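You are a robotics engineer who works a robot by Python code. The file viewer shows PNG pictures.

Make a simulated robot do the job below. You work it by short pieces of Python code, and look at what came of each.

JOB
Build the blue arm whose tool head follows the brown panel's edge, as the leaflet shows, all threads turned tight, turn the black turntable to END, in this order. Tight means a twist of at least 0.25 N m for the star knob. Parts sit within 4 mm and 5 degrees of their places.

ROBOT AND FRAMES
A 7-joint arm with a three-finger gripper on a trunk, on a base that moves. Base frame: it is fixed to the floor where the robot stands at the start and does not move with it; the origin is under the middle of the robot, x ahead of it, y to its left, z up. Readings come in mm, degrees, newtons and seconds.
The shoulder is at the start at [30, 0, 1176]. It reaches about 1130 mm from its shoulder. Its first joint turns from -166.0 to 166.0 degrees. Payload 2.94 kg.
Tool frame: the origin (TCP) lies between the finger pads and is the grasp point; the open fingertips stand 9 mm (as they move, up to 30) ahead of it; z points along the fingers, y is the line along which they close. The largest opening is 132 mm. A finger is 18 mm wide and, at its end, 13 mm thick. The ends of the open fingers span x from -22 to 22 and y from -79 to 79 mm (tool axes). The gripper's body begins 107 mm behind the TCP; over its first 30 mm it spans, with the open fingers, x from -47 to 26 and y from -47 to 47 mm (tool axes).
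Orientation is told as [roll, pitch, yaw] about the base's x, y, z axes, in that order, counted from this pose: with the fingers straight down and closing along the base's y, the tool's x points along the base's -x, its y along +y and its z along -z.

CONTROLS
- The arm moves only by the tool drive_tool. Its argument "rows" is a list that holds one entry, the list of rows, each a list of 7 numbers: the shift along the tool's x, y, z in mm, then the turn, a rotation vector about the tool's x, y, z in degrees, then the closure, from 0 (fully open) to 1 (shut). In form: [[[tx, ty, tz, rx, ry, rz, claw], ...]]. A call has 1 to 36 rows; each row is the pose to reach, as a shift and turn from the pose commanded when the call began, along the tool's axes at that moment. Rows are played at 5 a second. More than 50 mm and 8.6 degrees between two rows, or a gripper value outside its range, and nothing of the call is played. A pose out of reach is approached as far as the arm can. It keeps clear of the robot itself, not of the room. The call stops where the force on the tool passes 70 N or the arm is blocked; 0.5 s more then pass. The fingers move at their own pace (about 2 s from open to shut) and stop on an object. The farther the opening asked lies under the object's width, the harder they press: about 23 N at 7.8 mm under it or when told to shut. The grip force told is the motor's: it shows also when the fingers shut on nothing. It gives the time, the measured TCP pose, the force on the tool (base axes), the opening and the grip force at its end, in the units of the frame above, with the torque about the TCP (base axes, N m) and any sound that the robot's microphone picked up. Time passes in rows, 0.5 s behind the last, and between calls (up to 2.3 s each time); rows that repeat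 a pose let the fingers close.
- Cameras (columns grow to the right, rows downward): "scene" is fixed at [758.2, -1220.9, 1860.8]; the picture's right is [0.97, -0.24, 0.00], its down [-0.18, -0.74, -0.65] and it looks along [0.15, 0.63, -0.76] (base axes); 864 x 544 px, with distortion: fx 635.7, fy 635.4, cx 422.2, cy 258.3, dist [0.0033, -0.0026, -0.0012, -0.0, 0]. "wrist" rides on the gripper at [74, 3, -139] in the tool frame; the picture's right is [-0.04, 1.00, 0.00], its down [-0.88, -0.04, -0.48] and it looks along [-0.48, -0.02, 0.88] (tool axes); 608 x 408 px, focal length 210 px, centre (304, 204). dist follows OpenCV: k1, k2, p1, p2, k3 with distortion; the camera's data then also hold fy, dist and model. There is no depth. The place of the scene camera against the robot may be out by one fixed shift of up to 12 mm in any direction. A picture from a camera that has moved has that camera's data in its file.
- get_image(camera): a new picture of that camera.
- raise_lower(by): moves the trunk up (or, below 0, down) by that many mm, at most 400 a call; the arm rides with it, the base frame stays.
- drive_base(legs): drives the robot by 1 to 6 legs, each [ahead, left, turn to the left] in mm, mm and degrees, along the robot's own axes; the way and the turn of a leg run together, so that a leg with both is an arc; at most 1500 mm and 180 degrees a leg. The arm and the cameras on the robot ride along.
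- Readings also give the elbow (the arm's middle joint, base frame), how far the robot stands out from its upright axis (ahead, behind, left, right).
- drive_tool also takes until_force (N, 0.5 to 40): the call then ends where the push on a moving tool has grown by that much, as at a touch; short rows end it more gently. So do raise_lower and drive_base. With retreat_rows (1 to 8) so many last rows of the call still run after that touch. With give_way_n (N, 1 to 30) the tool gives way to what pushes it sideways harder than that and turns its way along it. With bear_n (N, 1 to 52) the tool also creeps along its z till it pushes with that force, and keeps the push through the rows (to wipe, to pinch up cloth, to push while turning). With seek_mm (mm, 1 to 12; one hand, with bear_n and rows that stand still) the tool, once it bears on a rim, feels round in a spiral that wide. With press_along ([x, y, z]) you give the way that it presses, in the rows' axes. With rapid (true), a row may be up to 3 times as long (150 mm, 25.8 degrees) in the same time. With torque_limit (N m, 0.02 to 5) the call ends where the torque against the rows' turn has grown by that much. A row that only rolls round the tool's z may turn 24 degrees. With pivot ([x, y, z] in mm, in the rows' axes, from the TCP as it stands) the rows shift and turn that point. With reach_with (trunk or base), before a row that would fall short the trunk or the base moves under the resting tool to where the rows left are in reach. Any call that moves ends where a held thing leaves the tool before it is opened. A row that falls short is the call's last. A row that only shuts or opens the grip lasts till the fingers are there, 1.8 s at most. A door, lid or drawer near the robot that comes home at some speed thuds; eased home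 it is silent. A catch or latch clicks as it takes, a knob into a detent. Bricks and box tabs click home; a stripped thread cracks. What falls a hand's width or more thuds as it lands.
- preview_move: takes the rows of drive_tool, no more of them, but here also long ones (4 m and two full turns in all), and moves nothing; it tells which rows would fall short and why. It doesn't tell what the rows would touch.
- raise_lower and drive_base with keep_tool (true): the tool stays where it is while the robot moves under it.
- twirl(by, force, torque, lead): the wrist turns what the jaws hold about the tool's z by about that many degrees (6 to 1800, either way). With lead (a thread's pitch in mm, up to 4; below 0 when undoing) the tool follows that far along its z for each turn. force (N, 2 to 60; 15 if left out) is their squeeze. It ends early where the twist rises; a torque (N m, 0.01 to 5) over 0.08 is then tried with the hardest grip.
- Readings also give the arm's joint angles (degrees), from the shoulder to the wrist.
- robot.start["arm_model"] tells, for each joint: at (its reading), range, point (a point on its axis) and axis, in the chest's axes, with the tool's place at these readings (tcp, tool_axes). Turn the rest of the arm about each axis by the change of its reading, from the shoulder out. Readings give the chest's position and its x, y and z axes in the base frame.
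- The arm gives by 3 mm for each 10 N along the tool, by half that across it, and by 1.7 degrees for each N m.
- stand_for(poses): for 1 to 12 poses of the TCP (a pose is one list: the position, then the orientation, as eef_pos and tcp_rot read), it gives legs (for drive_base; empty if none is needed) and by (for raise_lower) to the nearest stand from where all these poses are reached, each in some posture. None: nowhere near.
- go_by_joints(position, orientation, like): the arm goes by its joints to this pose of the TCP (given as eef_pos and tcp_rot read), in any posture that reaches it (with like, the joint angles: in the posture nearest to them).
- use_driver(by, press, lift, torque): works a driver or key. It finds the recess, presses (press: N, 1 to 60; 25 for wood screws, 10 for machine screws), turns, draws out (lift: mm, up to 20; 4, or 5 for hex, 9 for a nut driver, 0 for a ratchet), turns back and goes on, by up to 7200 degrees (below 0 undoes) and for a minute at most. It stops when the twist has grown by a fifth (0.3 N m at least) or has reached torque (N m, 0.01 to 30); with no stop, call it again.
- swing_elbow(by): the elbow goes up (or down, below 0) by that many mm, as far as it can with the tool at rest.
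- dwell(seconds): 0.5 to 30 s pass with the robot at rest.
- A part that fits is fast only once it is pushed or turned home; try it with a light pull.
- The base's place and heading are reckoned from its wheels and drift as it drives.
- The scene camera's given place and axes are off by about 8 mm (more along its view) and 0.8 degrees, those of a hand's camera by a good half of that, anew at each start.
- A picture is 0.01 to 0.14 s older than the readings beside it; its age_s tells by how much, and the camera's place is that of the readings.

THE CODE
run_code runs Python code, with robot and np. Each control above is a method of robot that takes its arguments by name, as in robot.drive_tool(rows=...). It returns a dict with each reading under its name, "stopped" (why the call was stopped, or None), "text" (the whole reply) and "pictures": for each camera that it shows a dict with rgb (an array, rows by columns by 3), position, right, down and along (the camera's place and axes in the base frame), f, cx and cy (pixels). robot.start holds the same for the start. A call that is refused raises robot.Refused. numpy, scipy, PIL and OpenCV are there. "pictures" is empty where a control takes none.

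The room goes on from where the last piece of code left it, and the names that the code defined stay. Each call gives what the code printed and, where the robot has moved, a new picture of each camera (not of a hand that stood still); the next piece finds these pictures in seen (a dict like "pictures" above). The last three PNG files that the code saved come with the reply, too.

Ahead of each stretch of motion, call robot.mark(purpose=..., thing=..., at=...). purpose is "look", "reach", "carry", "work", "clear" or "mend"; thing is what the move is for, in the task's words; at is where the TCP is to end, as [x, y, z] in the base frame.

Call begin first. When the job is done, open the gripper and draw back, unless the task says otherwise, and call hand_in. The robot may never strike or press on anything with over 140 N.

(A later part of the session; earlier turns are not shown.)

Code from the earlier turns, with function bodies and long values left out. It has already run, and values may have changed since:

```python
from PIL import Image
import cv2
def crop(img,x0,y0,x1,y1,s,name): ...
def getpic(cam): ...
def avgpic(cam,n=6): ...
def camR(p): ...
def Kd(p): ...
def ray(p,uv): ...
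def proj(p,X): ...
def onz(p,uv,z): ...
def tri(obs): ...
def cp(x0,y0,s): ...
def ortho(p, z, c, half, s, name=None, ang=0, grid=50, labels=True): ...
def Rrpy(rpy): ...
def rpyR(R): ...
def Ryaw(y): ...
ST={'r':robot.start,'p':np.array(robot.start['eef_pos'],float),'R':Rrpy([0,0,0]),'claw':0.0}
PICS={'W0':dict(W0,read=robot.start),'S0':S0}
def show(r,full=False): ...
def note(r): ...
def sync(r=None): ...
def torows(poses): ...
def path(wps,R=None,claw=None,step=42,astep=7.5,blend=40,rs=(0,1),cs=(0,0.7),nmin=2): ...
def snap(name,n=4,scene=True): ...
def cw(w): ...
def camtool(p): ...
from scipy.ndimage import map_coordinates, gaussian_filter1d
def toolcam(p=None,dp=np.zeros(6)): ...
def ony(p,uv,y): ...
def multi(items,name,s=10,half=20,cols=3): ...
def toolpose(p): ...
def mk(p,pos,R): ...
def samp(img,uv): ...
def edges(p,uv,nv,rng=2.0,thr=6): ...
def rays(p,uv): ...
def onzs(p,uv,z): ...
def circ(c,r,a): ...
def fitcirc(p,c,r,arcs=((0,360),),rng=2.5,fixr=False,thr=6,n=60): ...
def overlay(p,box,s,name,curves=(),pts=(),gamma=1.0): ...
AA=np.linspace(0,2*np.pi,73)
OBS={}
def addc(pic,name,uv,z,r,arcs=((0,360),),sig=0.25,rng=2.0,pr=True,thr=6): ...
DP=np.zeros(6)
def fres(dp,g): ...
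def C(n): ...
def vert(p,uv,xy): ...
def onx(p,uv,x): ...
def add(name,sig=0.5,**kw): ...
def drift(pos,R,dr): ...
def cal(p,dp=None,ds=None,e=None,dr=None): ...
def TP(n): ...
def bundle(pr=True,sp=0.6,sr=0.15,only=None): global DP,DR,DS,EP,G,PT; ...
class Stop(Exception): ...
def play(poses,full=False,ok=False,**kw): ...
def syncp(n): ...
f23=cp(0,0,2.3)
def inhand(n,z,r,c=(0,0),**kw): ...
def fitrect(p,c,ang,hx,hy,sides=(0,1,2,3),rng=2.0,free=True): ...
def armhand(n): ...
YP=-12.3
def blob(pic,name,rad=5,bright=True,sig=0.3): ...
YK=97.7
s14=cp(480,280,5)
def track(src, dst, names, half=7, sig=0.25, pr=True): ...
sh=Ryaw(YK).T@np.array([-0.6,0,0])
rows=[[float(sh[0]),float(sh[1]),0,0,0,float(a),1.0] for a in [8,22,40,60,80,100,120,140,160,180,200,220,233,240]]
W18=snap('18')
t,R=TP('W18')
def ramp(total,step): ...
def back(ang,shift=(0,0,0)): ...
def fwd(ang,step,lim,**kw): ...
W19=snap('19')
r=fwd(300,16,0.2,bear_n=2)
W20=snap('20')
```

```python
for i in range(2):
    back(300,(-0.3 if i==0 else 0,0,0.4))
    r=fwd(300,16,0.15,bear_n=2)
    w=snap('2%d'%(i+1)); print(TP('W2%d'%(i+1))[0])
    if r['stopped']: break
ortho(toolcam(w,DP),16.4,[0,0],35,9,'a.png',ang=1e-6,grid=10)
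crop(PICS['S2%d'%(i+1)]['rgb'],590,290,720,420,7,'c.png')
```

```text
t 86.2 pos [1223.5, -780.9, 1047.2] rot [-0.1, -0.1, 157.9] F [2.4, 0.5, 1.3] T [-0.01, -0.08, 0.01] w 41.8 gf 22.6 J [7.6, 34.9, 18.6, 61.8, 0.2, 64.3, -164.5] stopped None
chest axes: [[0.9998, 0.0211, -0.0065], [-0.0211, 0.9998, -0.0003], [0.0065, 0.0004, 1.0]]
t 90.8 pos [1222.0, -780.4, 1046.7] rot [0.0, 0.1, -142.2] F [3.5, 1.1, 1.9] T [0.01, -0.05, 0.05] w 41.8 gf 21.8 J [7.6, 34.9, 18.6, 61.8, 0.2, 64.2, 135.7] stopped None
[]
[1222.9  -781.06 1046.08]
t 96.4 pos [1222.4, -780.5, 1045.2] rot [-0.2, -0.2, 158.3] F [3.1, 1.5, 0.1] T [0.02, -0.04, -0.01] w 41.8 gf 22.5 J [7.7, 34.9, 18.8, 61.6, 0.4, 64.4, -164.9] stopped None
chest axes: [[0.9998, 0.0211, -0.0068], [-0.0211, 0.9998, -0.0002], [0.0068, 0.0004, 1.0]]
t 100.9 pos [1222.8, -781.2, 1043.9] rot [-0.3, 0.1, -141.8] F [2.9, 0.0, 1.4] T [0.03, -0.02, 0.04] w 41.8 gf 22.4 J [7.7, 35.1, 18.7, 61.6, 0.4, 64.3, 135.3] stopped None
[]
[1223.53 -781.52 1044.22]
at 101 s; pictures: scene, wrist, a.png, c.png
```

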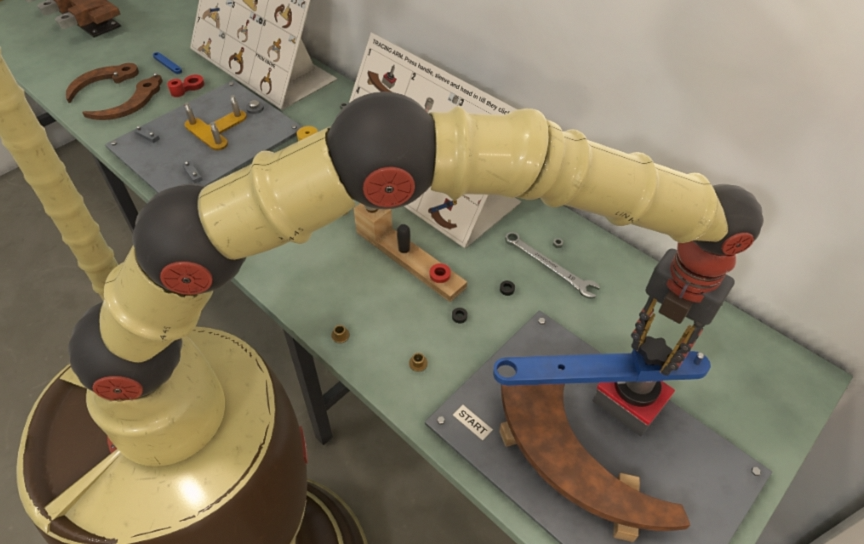

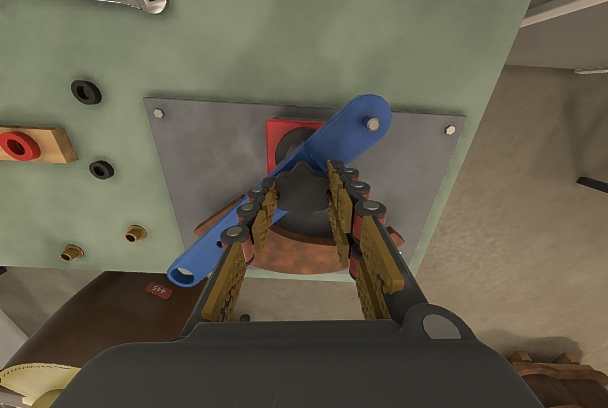

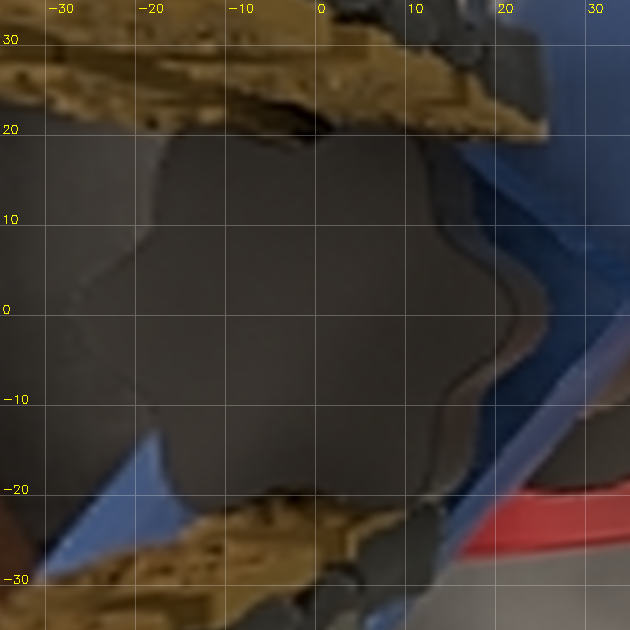

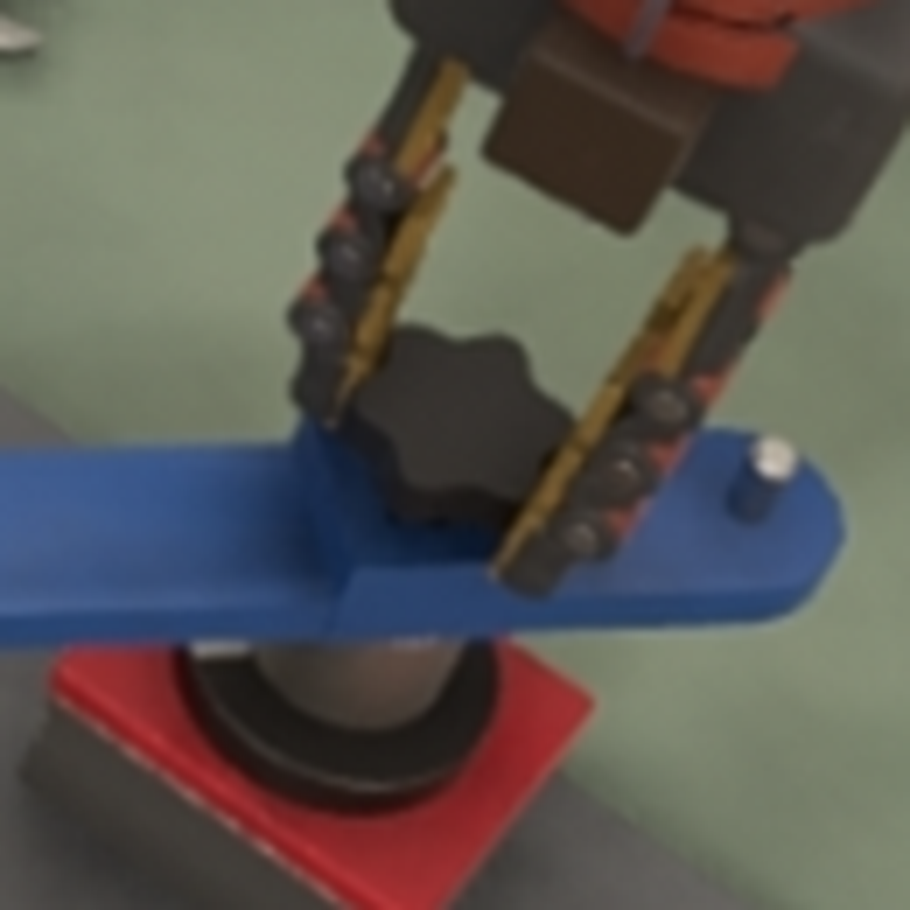

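```python
for i in range(4):
    back(300,(0.7,0.1,1.2) if i==0 else (0.2,0,0.7))
    r=fwd(300,12,0.15,bear_n=2)
    nm='2%d'%(i+3); w=snap(nm); print(TP('W'+nm)[0])
    if r['stopped'] or r['wrist_torque'][2]>0.12: break
ortho(toolcam(w,DP),16.4,[0,0],35,9,'a.png',ang=1e-6,grid=10)
crop(PICS['S'+nm]['rgb'],590,290,720,420,7,'c.png')
```

```text
t 106.8 pos [1222.6, -780.7, 1045.2] rot [-0.1, -0.3, 158.1] F [-1.8, -0.4, -0.3] T [-0.03, -0.06, -0.03] w 41.8 gf 21.9 J [7.6, 35.2, 18.7, 61.3, 0.2, 64.7, -164.6] stopped None
chest axes: [[0.9998, 0.021, -0.006], [-0.021, 0.9998, 0.0], [0.006, 0.0001, 1.0]]
t 112.6 pos [1222.3, -781.5, 1044.1] rot [-0.1, -0.1, -141.9] F [-1.8, -0.5, 2.3] T [-0.03, -0.08, 0.05] w 41.8 gf 22.4 J [7.6, 35.2, 18.7, 61.4, 0.2, 64.4, 135.5] stopped None
[]
[1223.92 -781.25 1043.86]
t 118.3 pos [1222.6, -781.8, 1043.9] rot [-0.3, -0.1, 158.1] F [-1.1, -0.1, 0.1] T [0.01, -0.01, 0.02] w 41.8 gf 23.3 J [7.6, 35.1, 18.9, 61.4, 0.4, 64.3, -164.8] stopped None
chest axes: [[0.9998, 0.021, -0.006], [-0.021, 0.9998, 0.0], [0.006, 0.0001, 1.0]]
t 121.4 pos [1222.1, -781.9, 1043.7] rot [-0.3, -0.1, 89.1] F [-2.3, -1.1, -0.5] T [-0.05, -0.02, -0.03] w 41.8 gf 22.8 J [7.6, 34.8, 19.0, 61.7, 0.2, 63.8, -95.6] stopped stopped in row 7: the torque grew by the amount asked; the commanded pose is now the measured one
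[]
[1221.68 -782.49 1043.84]
at 121 s; pictures: scene, wrist, a.png, c.png
```

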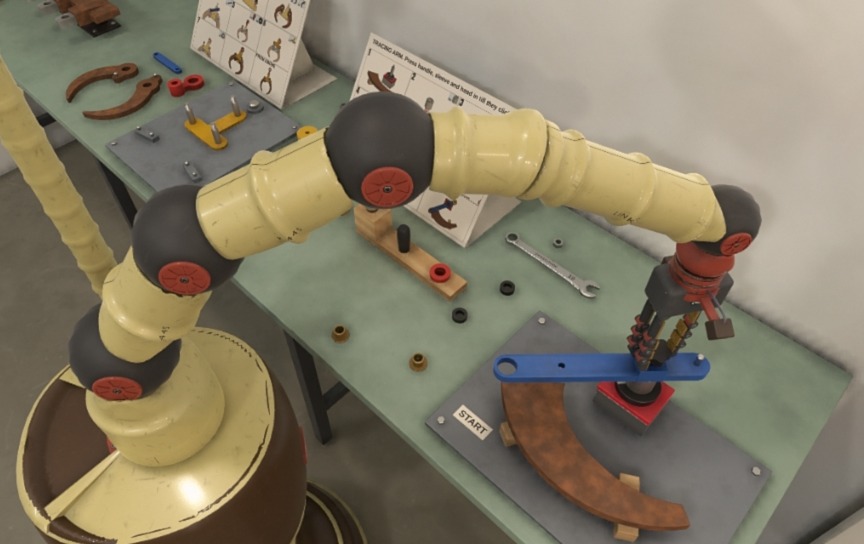

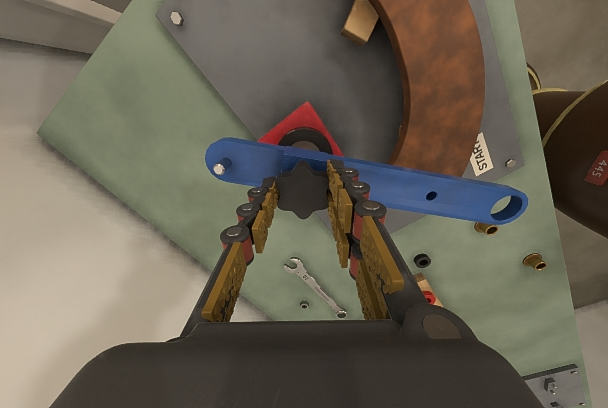

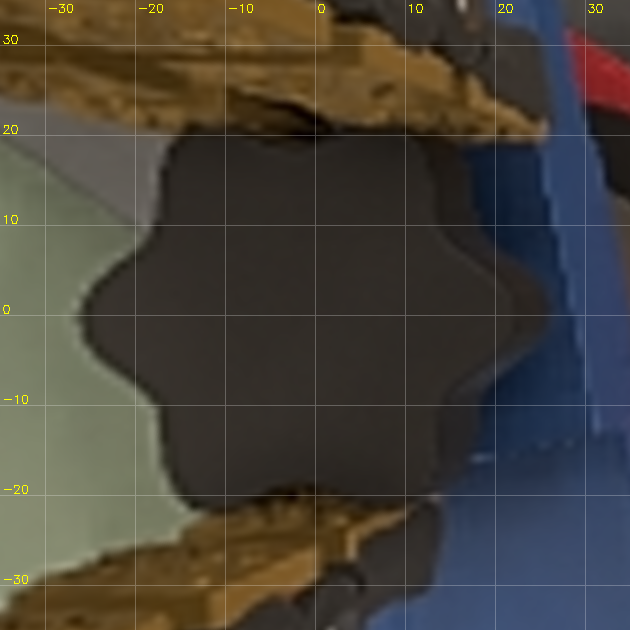

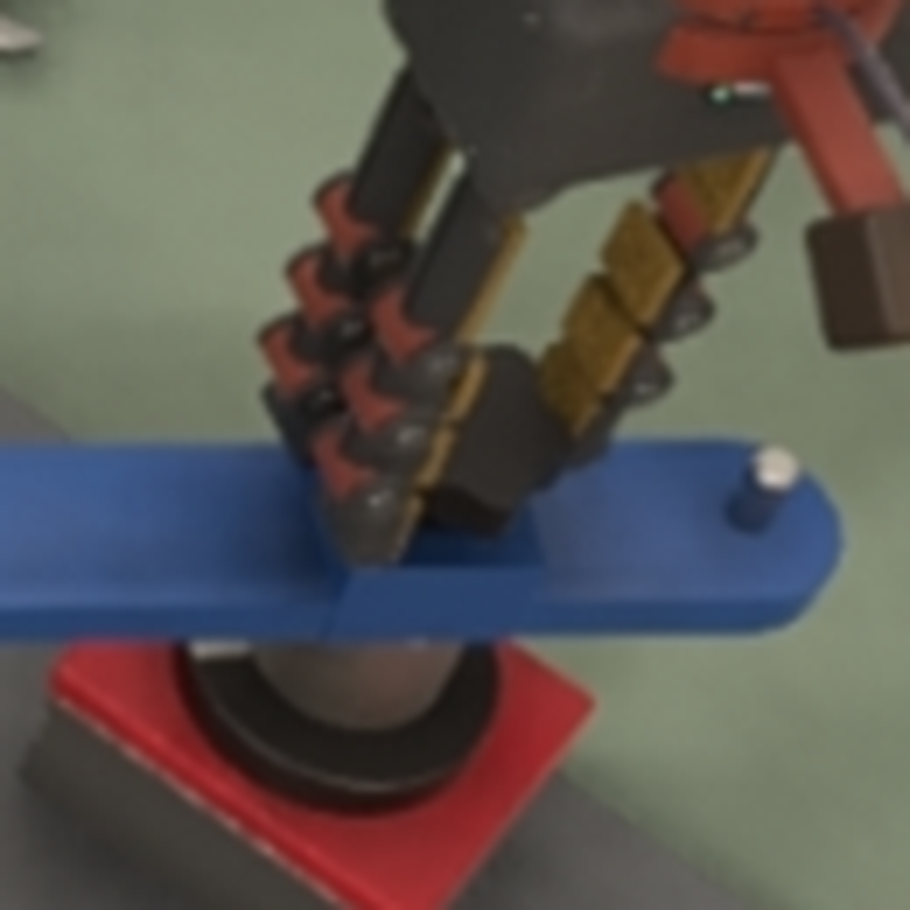

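```python
r=fwd(66,2.0,0.45); print(r['text'])
W25=snap('25'); print(TP('W25')[0])
ortho(toolcam(W25,DP),16.4,[0,0],35,9,'a.png',ang=1e-6,grid=10)
crop(PICS['S25']['rgb'],480,280,740,450,5,'c.png')
```

```text
t 126.5 pos [1221.9, -781.8, 1043.6] rot [-0.3, -0.1, 71.3] F [-2.0, 1.7, -0.2] T [-0.19, 0.02, -0.2] w 41.8 gf 22.5 J [7.6, 34.8, 19.1, 61.8, 0.2, 63.8, -77.8] stopped stopped in row 11: the torque grew by the amount asked; the commanded pose is now the measured one
[]
time: 126.5
eef_pos: [1221.9, -781.8, 1043.6]
tcp_rot: [-0.3, -0.1, 71.3]
ft_force: [-2.0, 1.7, -0.2]
wrist_torque: [-0.19, 0.02, -0.2]
grip_width: 41.8
gripper_force: 22.5
joint angles: [7.6, 34.8, 19.1, 61.8, 0.2, 63.8, -77.8]
elbow: [823.1, -739.9, 1456.5]
joints allow a turn about the tool's z of: [250.0, -90.0]
trunk travel left (down, up): [-240.0, 300.0]
robot x, y, heading: [468.5, -701.8, 1.3]
stands out: [807.0, 290.0, 275.0, 270.0]
chest position: [471.6, -700.8, 1174.4]
chest axes: [[0.9998, 0.0211, -0.0062], [-0.0211, 0.9998, -0.0005], [0.0062, 0.0006, 1.0]]
stopped in row 11: the torque grew by the amount asked; the commanded pose is now the measured one
[1220.84 -782.04 1045.17]
at 126 s; pictures: scene, wrist, a.png, c.png
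```

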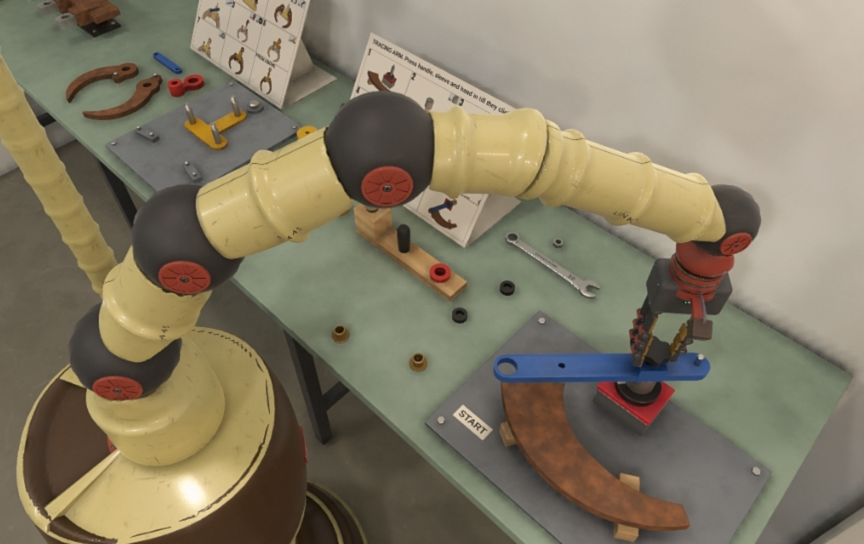

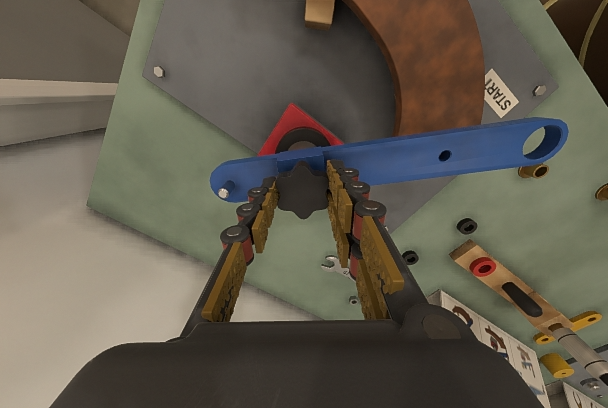

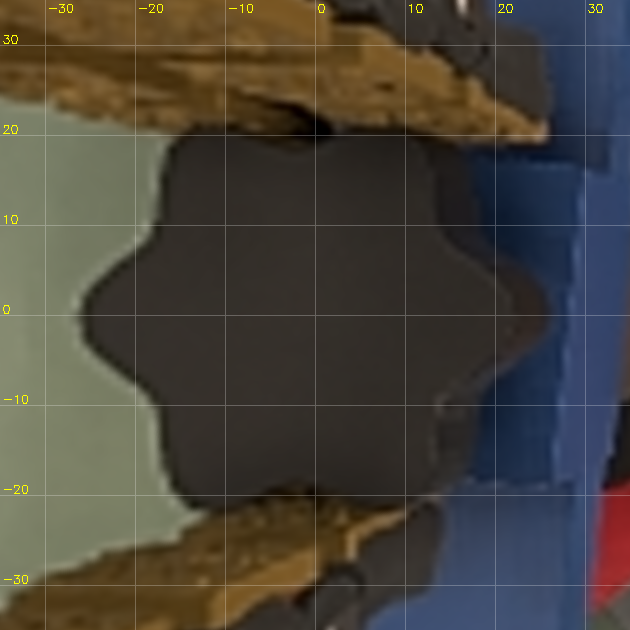

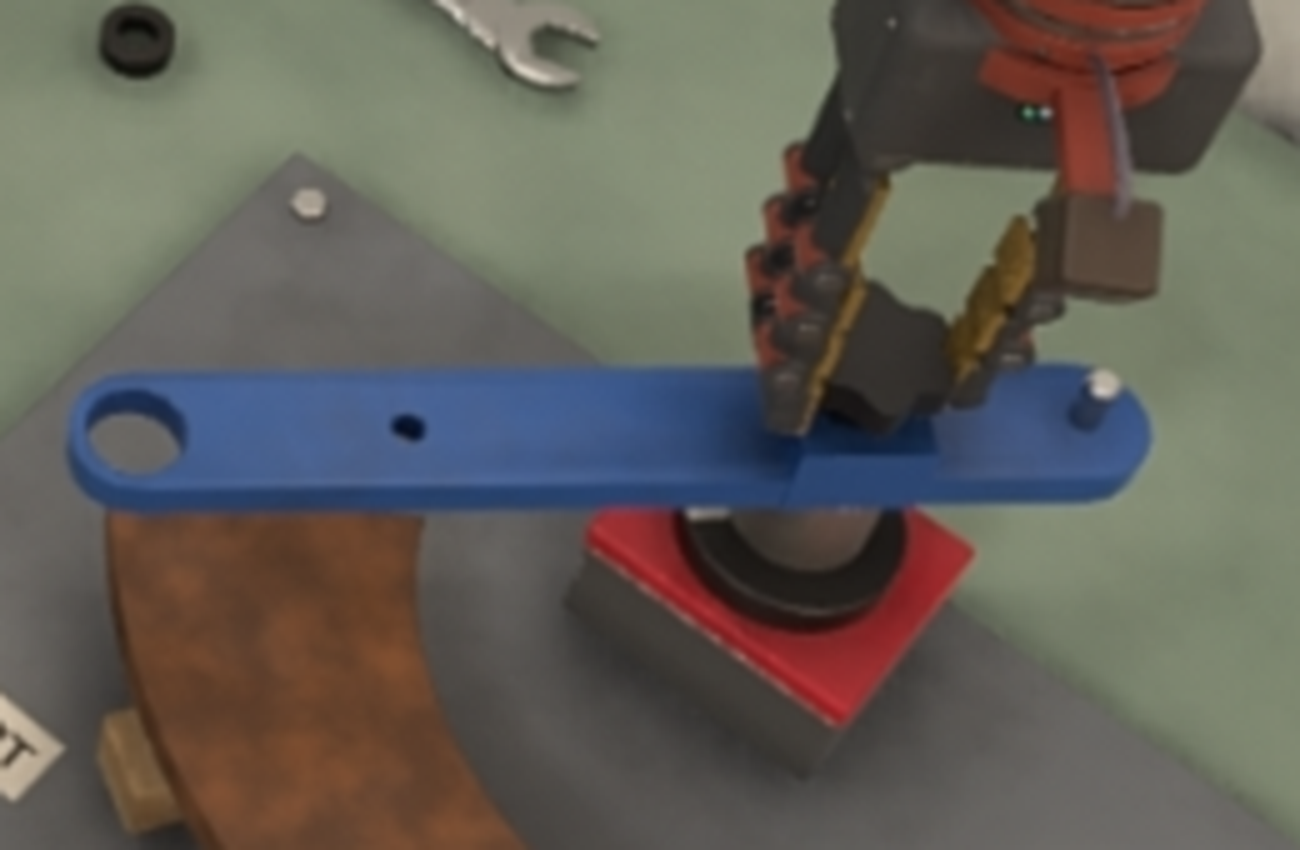

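```python
r=note(robot.drive_tool(rows=[[[0,0,0,0,0,a,1.0] for a in (1.0,2.0,3.0)]],torque_limit=1.0)); show(r,True); sync(r)
W26=snap('26'); print(TP('W26')[0])
```

```text
time: 127.3
eef_pos: [1221.9, -781.8, 1043.6]
tcp_rot: [-0.2, 0.0, 69.6]
ft_force: [-0.5, 0.7, -0.6]
wrist_torque: [0.08, -0.07, 0.48]
grip_width: 41.8
gripper_force: 22.2
joint angles: [7.6, 34.8, 19.1, 61.8, 0.2, 63.8, -76.2]
elbow: [823.1, -739.9, 1456.5]
joints allow a turn about the tool's z of: [240.0, -90.0]
trunk travel left (down, up): [-240.0, 300.0]
robot x, y, heading: [468.5, -701.8, 1.3]
stands out: [807.0, 290.0, 275.0, 270.0]
chest position: [471.6, -700.9, 1174.4]
chest axes: [[0.9998, 0.0211, -0.0061], [-0.0211, 0.9998, -0.0004], [0.0061, 0.0006, 1.0]]
[1221.1  -781.57 1044.31]
at 127 s; pictures: scene, wrist
```

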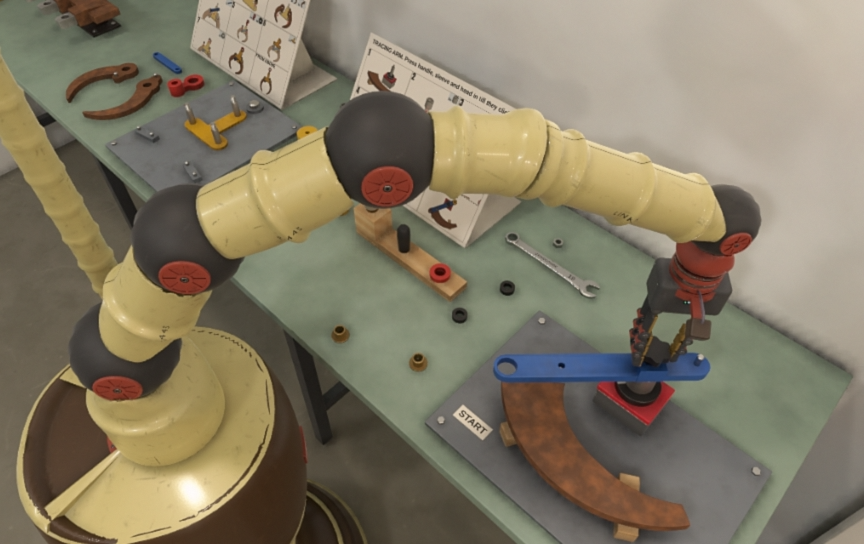

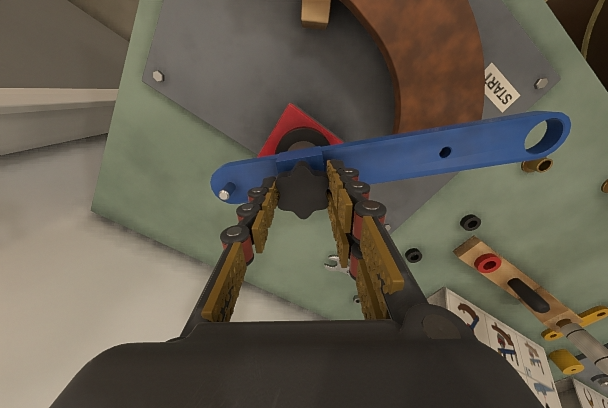

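```python
for nm in ('W24','W25'):
    p=C(nm)
    blob(nm,'boltNL',5)
    track('W16',nm,['lid3'],pr=False)
    addc(nm,'smB',proj(p,[1091.3,-752,984.5])[0],984.5,5.3,rng=3); addc(nm,'bigB',proj(p,[1008.3,-734,984.5])[0],984.5,15.8,rng=3); addc(nm,'pinB',proj(p,[1296,-796.5,1007])[0],1007,4.6,rng=3)
OBS[('W24','boltFR')]=(np.array([176.0,18.3]),0.5); OBS[('W25','boltFR')]=(np.array([158.4,72.0]),0.5)
addc('S25','smB',s14(408,428),984.5,5.2); addc('S25','bigB',s14(136,433),984.5,15.8); add('pinB',sig=0.3,S25=s14(1104,383))
p=C('W22'); blob('W22','boltFL',5); blob('W22','boltFR',5)
bundle(pr=['smB','bigB','pinB','stud','handle','head','weight','sleeve'],only=['W24','W25','W22'])
S=C('S0'); bl=onz(S,(320+62/5-.5,20+683/5-.5),850); br=onz(S,(320+722/5-.5,20+1138/5-.5),850)
tdir=(br-bl)/np.linalg.norm(br-bl); ndir=np.array([-tdir[1],tdir[0],0])
def onpl(p,uv,X,n):
    o,v=ray(p,uv); return o+v*((X-o)@n)/(v@n)
tl=onpl(S,(320+255/5-.5,20+62/5-.5),bl,tdir); tr=onpl(S,(320+1020/5-.5,20+465/5-.5),br,tdir)
print(bl,br,tl,tr,ndir)
for k in ('handle','head','weight','sleeve'): print(k,(PT[k]-bl)@tdir,(PT[k]-bl)@ndir)
print('top',(tl-bl)@ndir,(tr-bl)@ndir)
```

```text
W24 boltNL [510.79 163.09] None
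W24 smB [1089.95 -751.65  984.5 ] r 5.16 e 0.12 n 60 shift [1.24 0.25]
W24 bigB [1006.86 -732.84  984.5 ] r 15.28 e 0.10 n 60 shift [0.95 0.89]
W24 pinB [1294.62 -798.39 1007.  ] r 4.90 e 0.10 n 54 shift [ 1.02 -2.13]
W25 boltNL [540.28  89.89] None
W25 smB [1088.79 -750.65  984.5 ] r 5.23 e 0.12 n 59 shift [2.85 0.39]
W25 bigB [1004.86 -731.79  984.5 ] r 15.50 e 0.11 n 58 shift [3.88 0.94]
W25 pinB [1294.91 -797.58 1007.  ] r 4.88 e 0.13 n 49 shift [ 0.4  -1.35]
S25 smB [1091.98 -750.71  984.5 ] r 4.69 e 0.18 n 60 shift [ 0.21 -0.06]
S25 bigB [1009.   -732.29  984.5 ] r 15.28 e 0.31 n 60 shift [ 0.01 -0.4 ]
W22 boltFL [157.58 113.21] None
W22 boltFR [450.48 129.65] None
DP [-1.79  2.26  0.34  0.32  0.18 -0.3 ] [0.35 0.19 0.85 0.05 0.07 0.05]
DS [  1.12  11.34 -17.04   0.28   0.17  -0.15] DR [ 0.53 -1.33  0.71] [1.15 0.75 0.1 ]
W22 {'boltFL': (-0.0, -0.1), 'boltFR': (-0.1, -0.0)}
W24 {'boltNL': (-0.1, 0.3), 'lid3': (0.0, 0.1), 'smB': (-0.0, -0.0), 'bigB': (0.1, -0.1), 'pinB': (0.0, 0.0), 'boltFR': (-0.4, -0.1)}
W25 {'boltNL': (0.0, 0.1), 'lid3': (-0.0, 0.0), 'smB': (0.0, -0.0), 'bigB': (-0.1, -0.0), 'pinB': (-0.0, -0.0), 'boltFR': (0.0, -0.1)}
{'W22': array([-0.17,  0.42, -0.23,  0.13,  0.07, -0.06]), 'W24': array([-0.03,  0.44,  0.61,  0.05, -0.08, -0.07]), 'W25': array([ 0.67, -0.01, -0.5 ,  0.01, -0.13, -0.1 ])}
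bigB [1008.53 -732.93  985.99] [0.54 0.47 1.03]
handle [ 923.06 -355.05  930.7 ] [1.01 0.98 1.38]
head [ 873.69 -280.09 1020.25] [1.37 1.25 1.49]
pinB [1293.2  -799.05 1010.96] [1.42 0.94 2.71]
sleeve [ 976.77 -439.69  879.52] [0.81 0.48 1.22]
smB [1091.21 -751.79  986.38] [0.42 0.45 1.08]
stud [1223.01 -780.33 1013.05] [0.69 0.41 1.3 ]
weight [772.66  46.06 887.54] [0.75 0.75 1.2 ]
[820.58 -10.54 850.  ] [1049.13 -364.69  850.  ] [ 946.24   70.55 1110.13] [1176.82 -282.28 1109.76] [0.84 0.54 0.  ]
handle 345.0356848991058 -100.70277700825538
head 255.27866773137137 -101.53674582039919
weight -73.53712626717798 -9.572367057199859
sleeve 445.2735505751568 -101.46640032190858
top 149.5495273151655 151.97985132891944
at 127 s; pictures: none, as the robot has not moved
```

```python
ST['p']=np.array([1222.0,-781.8,1044.2]); ST['R']=Ryaw(68.6); ST['claw']=1.0
robot.mark(purpose='clear',thing='star knob',at=[1222,-782,1090])
p0=ST['p'].copy()
r=play([(p0,Ryaw(69.4),cw(56))])
H=PT['handle'].copy()
robot.mark(purpose='reach',thing='black handle',at=[923,-355,915])
r=play(path([[p0[0],p0[1],1105],[H[0]+30,H[1]-50,1060],[H[0],H[1],1010],[H[0],H[1],975]],R=Ryaw(32.6),claw=cw(48),cs=(0.3,0.8),blend=45,step=47,rs=(0.12,0.9)))
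W27=snap('27')
p=C('W27'); print(TP('W27')[0],rpyR(TP('W27')[1]))
overlay(p,(0,0,608,408),2.3,'a.png',[],[proj(p,[PT[k] for k in ['T1','T2','T3','br1','br2','ring1','ring2','sleeve','handle','rk1','rk2','head']])])
overlay(p,(254,120,354,220),10,'b.png',[circ(H,7,AA),circ([H[0],H[1],868],12,AA)],gamma=0.6)
```

```text
t 128.2 pos [1222.1, -780.6, 1043.4] rot [-0.1, 0.0, 69.5] F [-0.5, 0.2, -0.1] T [0.0, -0.05, -0.01] w 55.3 gf 0.0 J [7.6, 34.8, 19.0, 61.8, 0.2, 63.9, -75.9] stopped None
t 132.0 pos [921.7, -351.7, 974.3] rot [-0.1, -0.3, 32.6] F [-0.1, 0.7, 0.2] T [-0.01, -0.01, -0.01] w 47.6 gf 0.0 J [-38.0, 12.0, 33.5, 91.8, -0.2, 42.0, 6.8] stopped None
[ 921.85 -352.47  975.29] [-0.01 -0.3  32.56]
at 132 s; pictures: scene, wrist, a.png, b.png
```

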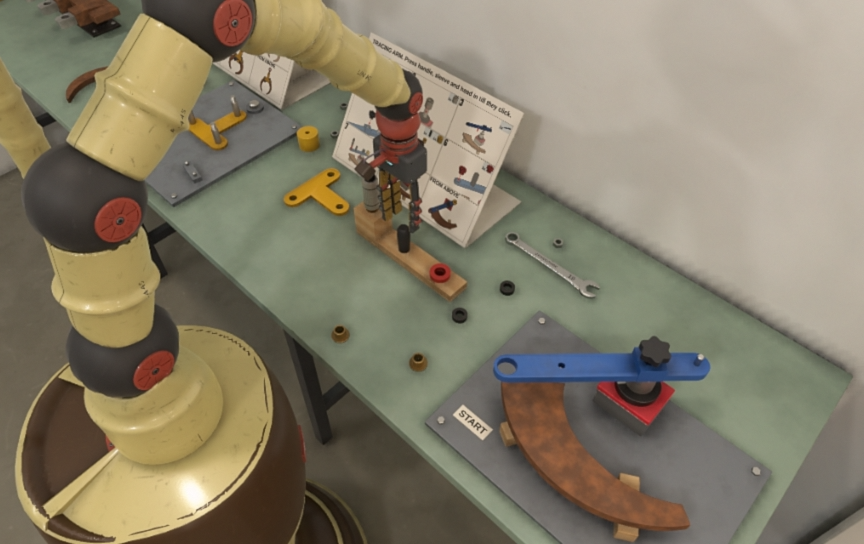

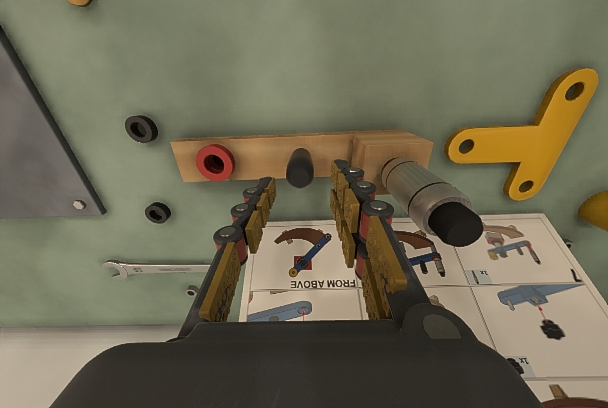

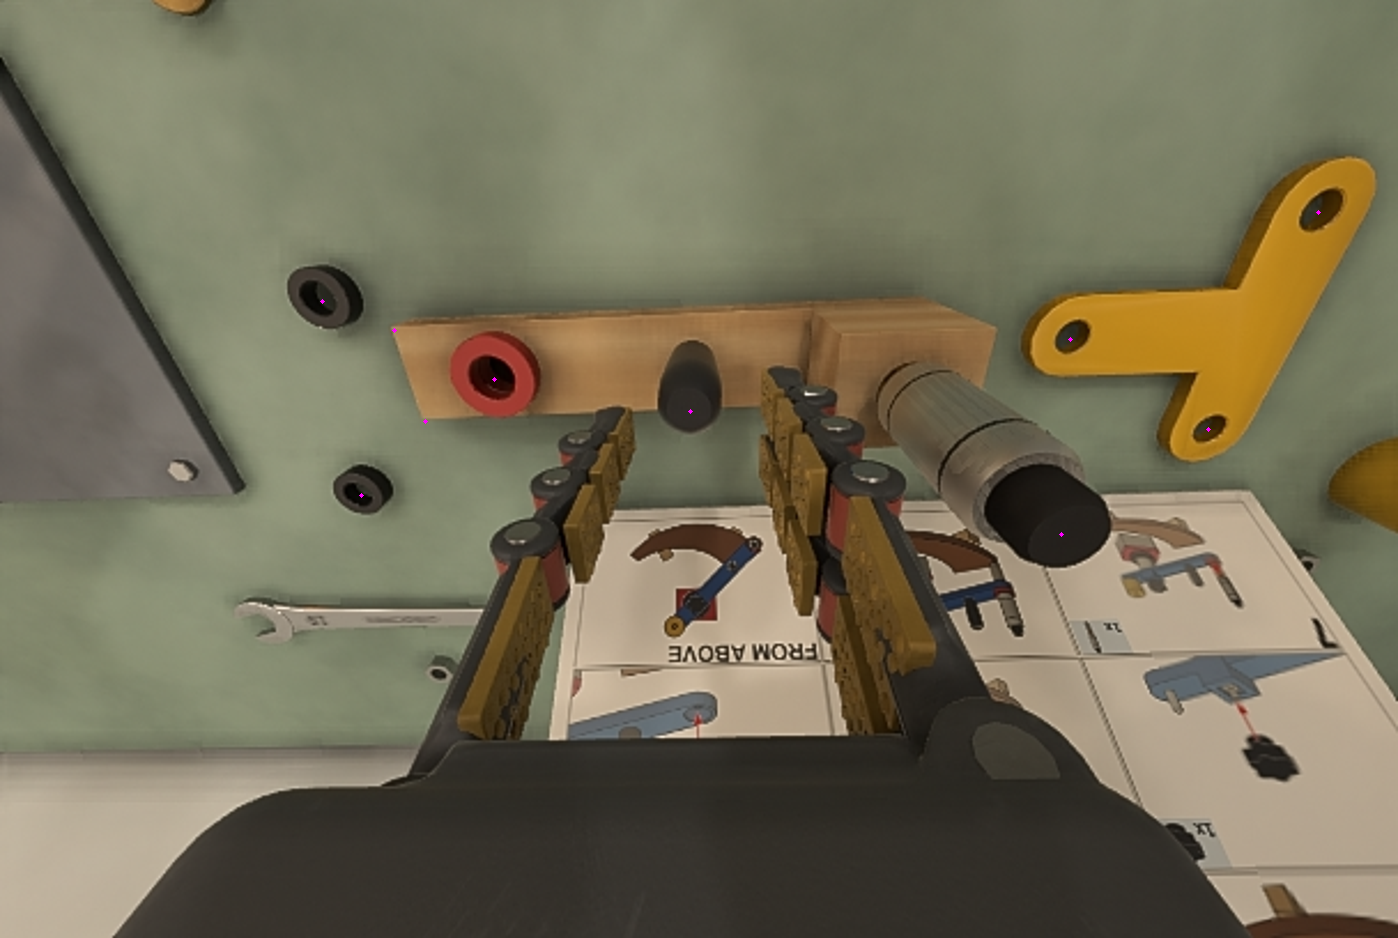

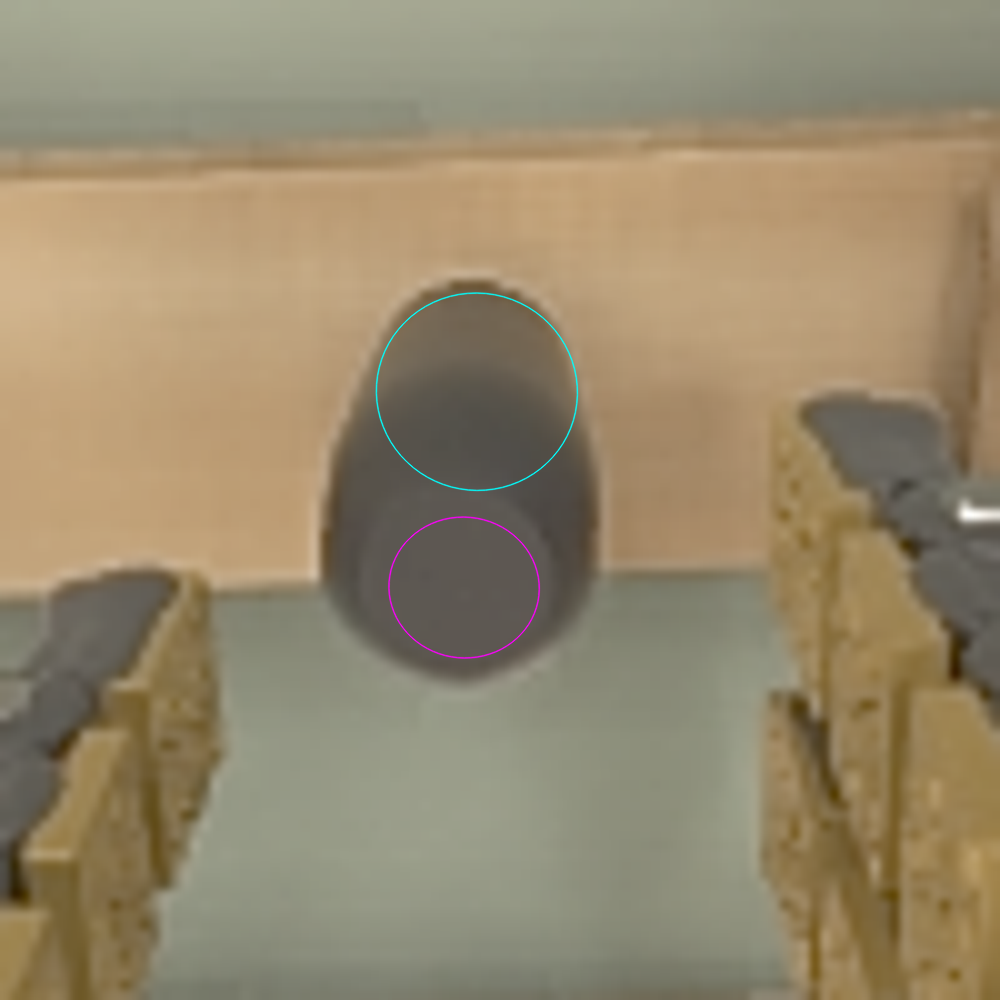

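```python
for k,rr in (('T1',8.4),('T2',8.4),('T3',8.4),('sleeve',11),('ring1',8.2)):
    addc('W27',k,proj(C('W27'),PT[k])[0]-[0,1],PT[k][2],rr)
blob('W27','boltFL',6); add('rk1',W27=f23(392,327)); add('rk2',W27=f23(423,420))
h27=cp(254,120,10); add('handle',sig=0.4,W27=h27(459,582)); add('head',sig=0.6,W27=f23(1066,533))
bundle(pr=['handle','head','sleeve','smB','bigB'],only=['W27'])
H=PT['handle'].copy()
def prof(c,pr): return [circ([c[0],c[1],z],r,AA) for z,r in pr]
hp=[(H[2],9),(H[2]-8,13),(868,11.5)]
def around(n,X,half,s,curves,gamma=0.6):
    p=C(n); u,v=proj(p,X)[0]; return overlay(p,(int(u)-half,int(v)-half,int(u)+half,int(v)+half),s,None,curves,gamma=gamma)
M=H-[0,0,25]
Image.fromarray(np.vstack([np.hstack([around('W27',M,30,10,prof(H,hp)),around('W15',M,50,6,prof(H,hp))]),np.hstack([around('W25',M,30,10,prof(H,hp)),around('S0',M,20,15,prof(H,hp))])])).save('a.png')
```

```text
W27 T1 [ 714.17 -139.36  857.18] r 8.55 e 0.13 n 60 shift [1.29 0.11]
W27 T2 [807.39 -80.4  857.3 ] r 8.42 e 0.14 n 60 shift [0.55 0.67]
W27 T3 [ 811.59 -190.21  856.72] r 8.57 e 0.11 n 60 shift [ 1.04 -0.06]
W27 sleeve [ 976.62 -440.71  879.52] r 11.51 e 0.12 n 60 shift [-0.81  0.46]
W27 ring1 [ 991.7  -535.33  858.69] r 8.59 e 0.19 n 60 shift [-1.97 -0.42]
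W27 boltFL [ 77.43 204.75] None
DP [-1.82  2.22  0.46  0.32  0.16 -0.32] [0.34 0.18 0.84 0.05 0.07 0.05]
DS [  1.74  11.12 -17.51   0.3    0.16  -0.12] DR [ 0.15 -1.37  0.69] [1.13 0.74 0.1 ]
W27 {'T1': (0.0, -0.0), 'T2': (-0.0, -0.1), 'T3': (-0.1, 0.2), 'sleeve': (-0.0, -0.1), 'ring1': (0.2, -0.0), 'boltFL': (0.0, 0.2), 'rk1': (-0.4, 0.4), 'rk2': (-0.2, -0.1), 'handle': (0.1, -0.0), 'head': (-0.0, 0.0)}
{'W27': array([ 0.74,  0.63, -0.74,  0.08, -0.11,  0.09])}
bigB [1008.53 -733.01  985.98] [0.53 0.47 1.03]
handle [ 923.21 -355.14  930.86] [0.63 0.55 1.31]
head [ 873.26 -280.07 1020.39] [0.58 0.9  1.15]
sleeve [ 977.31 -439.67  879.33] [0.56 0.38 1.1 ]
smB [1091.2  -751.82  986.36] [0.42 0.44 1.07]
at 132 s; pictures: a.png
```

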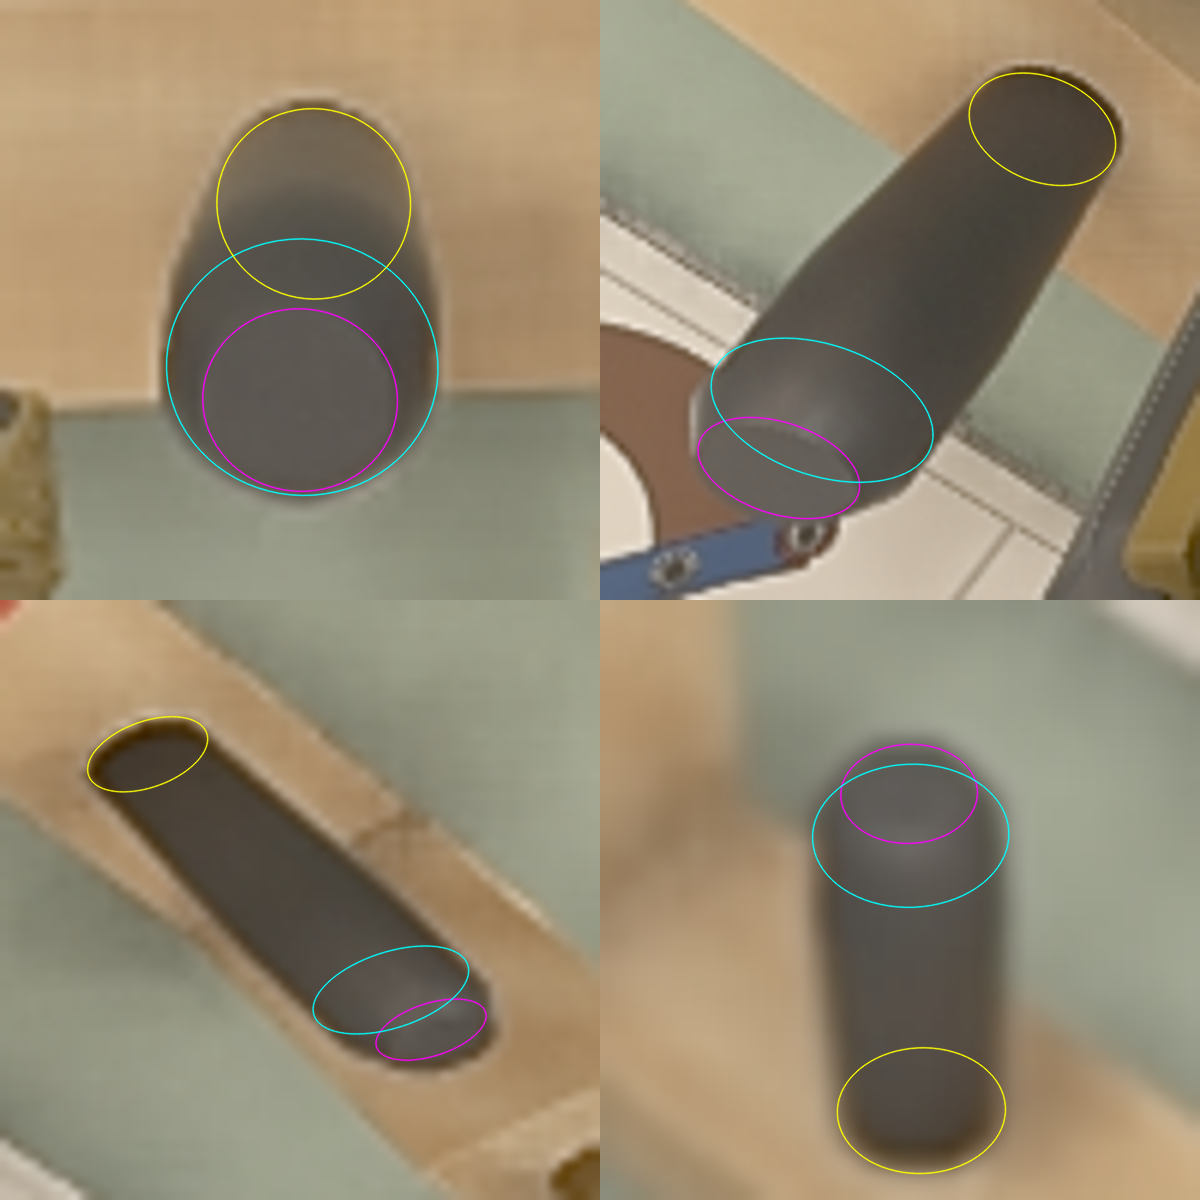

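```python
syncp('W27')
tg=np.array([H[0]-0.1,H[1]-0.1,918.])
r=play(path([tg+[0,0,35],tg],R=Ryaw(32.6),step=20,blend=15)+[(tg,Ryaw(32.6),1.0)])
W28=snap('28')
track('W27','W28',['T2','T3','sleeve','ring1','boltFL','rk1','rk2'])
bundle(pr=[],only=['W28'])
t,R=TP('W28'); print(t,rpyR(R),R.T@(H-t))
zt=t[2]-H[2]
def hmodel(c,tilt=(0,0)): return [circ([c[0]+tilt[0]*dz,c[1]+tilt[1]*dz,zt+dz],r,AA) for dz,r in ((0,9.3),(7,13.6),(23,14.5),(63,11.5))]
overlay(toolcam(W28,DP),(254,140,354,240),10,'a.png',hmodel((0,0)),gamma=0.6);
```

```text
at [ 922.59 -351.84  974.54] [ 0.01 -0.44 32.65]
t 134.3 pos [922.2, -356.7, 916.7] rot [-0.1, 0.3, 32.5] F [-0.4, 0.4, -0.2] T [-0.03, 0.01, 0.0] w 25.8 gf 22.6 J [-37.6, 16.2, 36.2, 91.0, -0.2, 36.7, 6.4] stopped None
T2 [0.81 0.19] 0.971
T3 [0.69 0.44] 0.931
sleeve [ 3. -1.] 0.968
ring1 [2.87 0.19] 0.961
boltFL [ 0.31 -0.25] 0.98
rk1 [0.94 0.63] 0.963
rk2 [ 0.5  -0.06] 0.995
DP [-1.9   2.19  0.51  0.32  0.18 -0.33] [0.34 0.18 0.84 0.05 0.07 0.05]
DS [  1.9   10.91 -17.46   0.3    0.16  -0.11] DR [-0.   -1.24  0.69] [1.12 0.72 0.1 ]
W28 {'T2': (-0.1, 0.0), 'T3': (0.0, 0.0), 'sleeve': (-1.0, 0.5), 'ring1': (-0.3, -0.2), 'boltFL': (0.2, 0.2), 'rk1': (0.2, -0.2), 'rk2': (0.3, -0.1)}
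{'W28': array([ 0.59, -0.94,  0.28, -0.06,  0.13,  0.08])}
[ 922.53 -357.48  916.95] [-0.06  0.48 32.65] [ -1.72   1.59 -13.92]
at 134 s; pictures: scene, wrist, a.png
```

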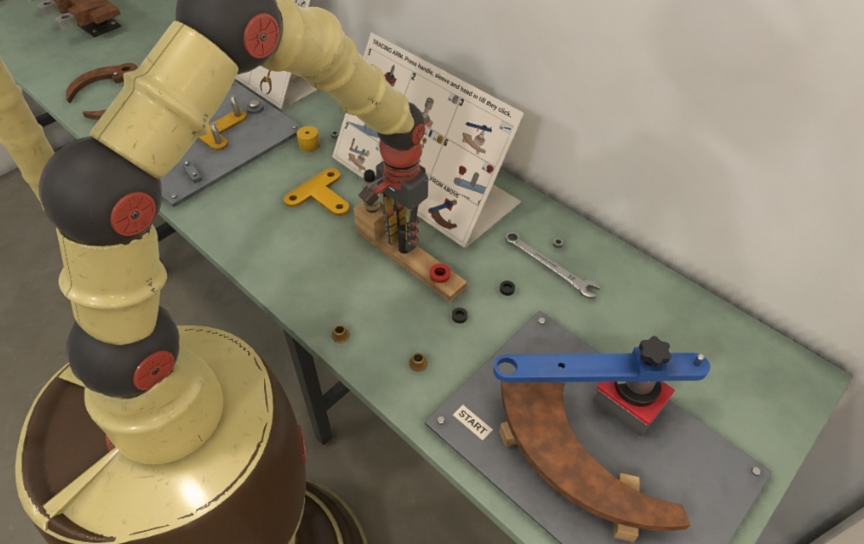

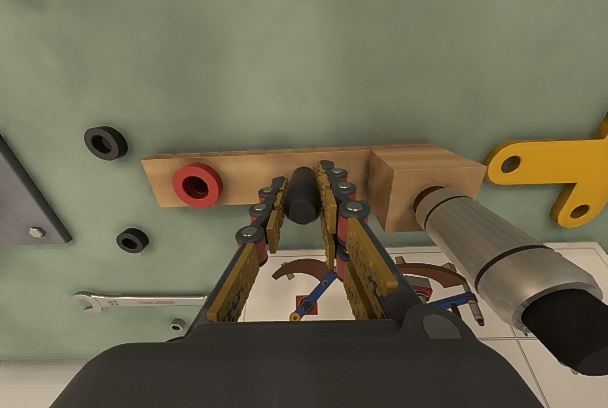

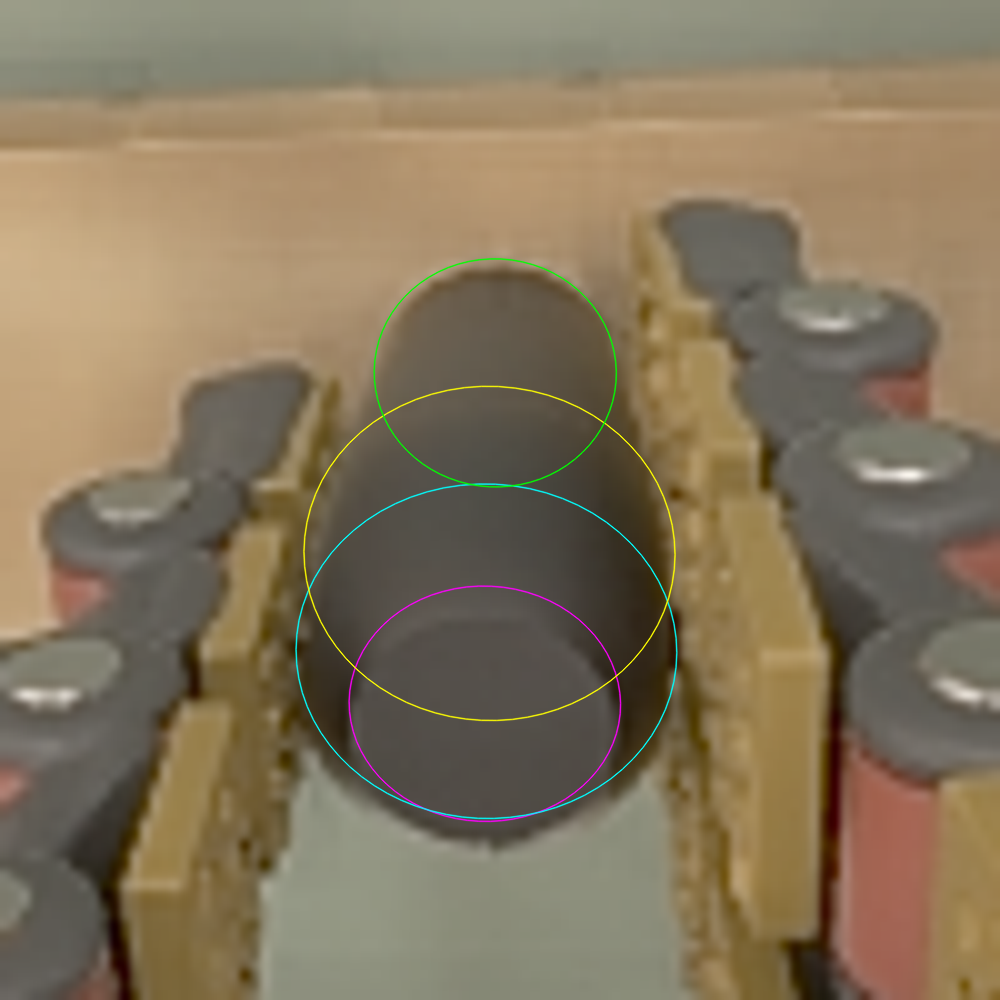

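```python
del OBS[('W28','sleeve')]
SM=PT['smB'].copy(); SM[2]=0
robot.mark(purpose='carry',thing='black handle',at=[float(SM[0]),float(SM[1]),1035])
p0=ST['p'].copy(); ST['p']=p0+[-0.3,-1.1,-0.5]; ST['R']=Rrpy([0,0.2,32.6]); p0=ST['p'].copy()
tg=SM-Ryaw(YP)@[-1,0,0]
r=play(path([p0+[0,0,110],[1010,-580,1095],tg+[0,0,1095],tg+[0,0,1065]],R=Ryaw(YP),blend=60,step=32,rs=(0.2,0.88)))
W29=snap('29'); t,R=TP('W29'); print(t,rpyR(R))
p=C('W29')
overlay(p,(0,0,608,408),2.3,'a.png',[],[proj(p,[PT[k] for k in ['boltFL','boltNR','boltFR','boltNL','pOS','pIS','pOE','pIE','smB','bigB','pinB','ring2','lid2','lid3','lid4']])])
overlay(toolcam(W29,DP),(254,140,354,240),10,'b.png',hmodel((0,0)),gamma=0.6);
crop(PICS['S29']['rgb'],520,290,620,390,10,'c.png')
```

```text
t 138.9 pos [1091.3, -752.0, 1066.0] rot [-0.1, -0.1, -12.4] F [-0.7, 0.1, 0.1] T [-0.03, -0.03, 0.02] w 25.8 gf 23.1 J [6.2, 13.6, 26.6, 84.4, -0.1, 55.1, 7.6] stopped None
[1091.39 -752.76 1066.79] [  0.02  -0.15 -12.56]
at 139 s; pictures: scene, wrist, a.png, b.png, c.png
```

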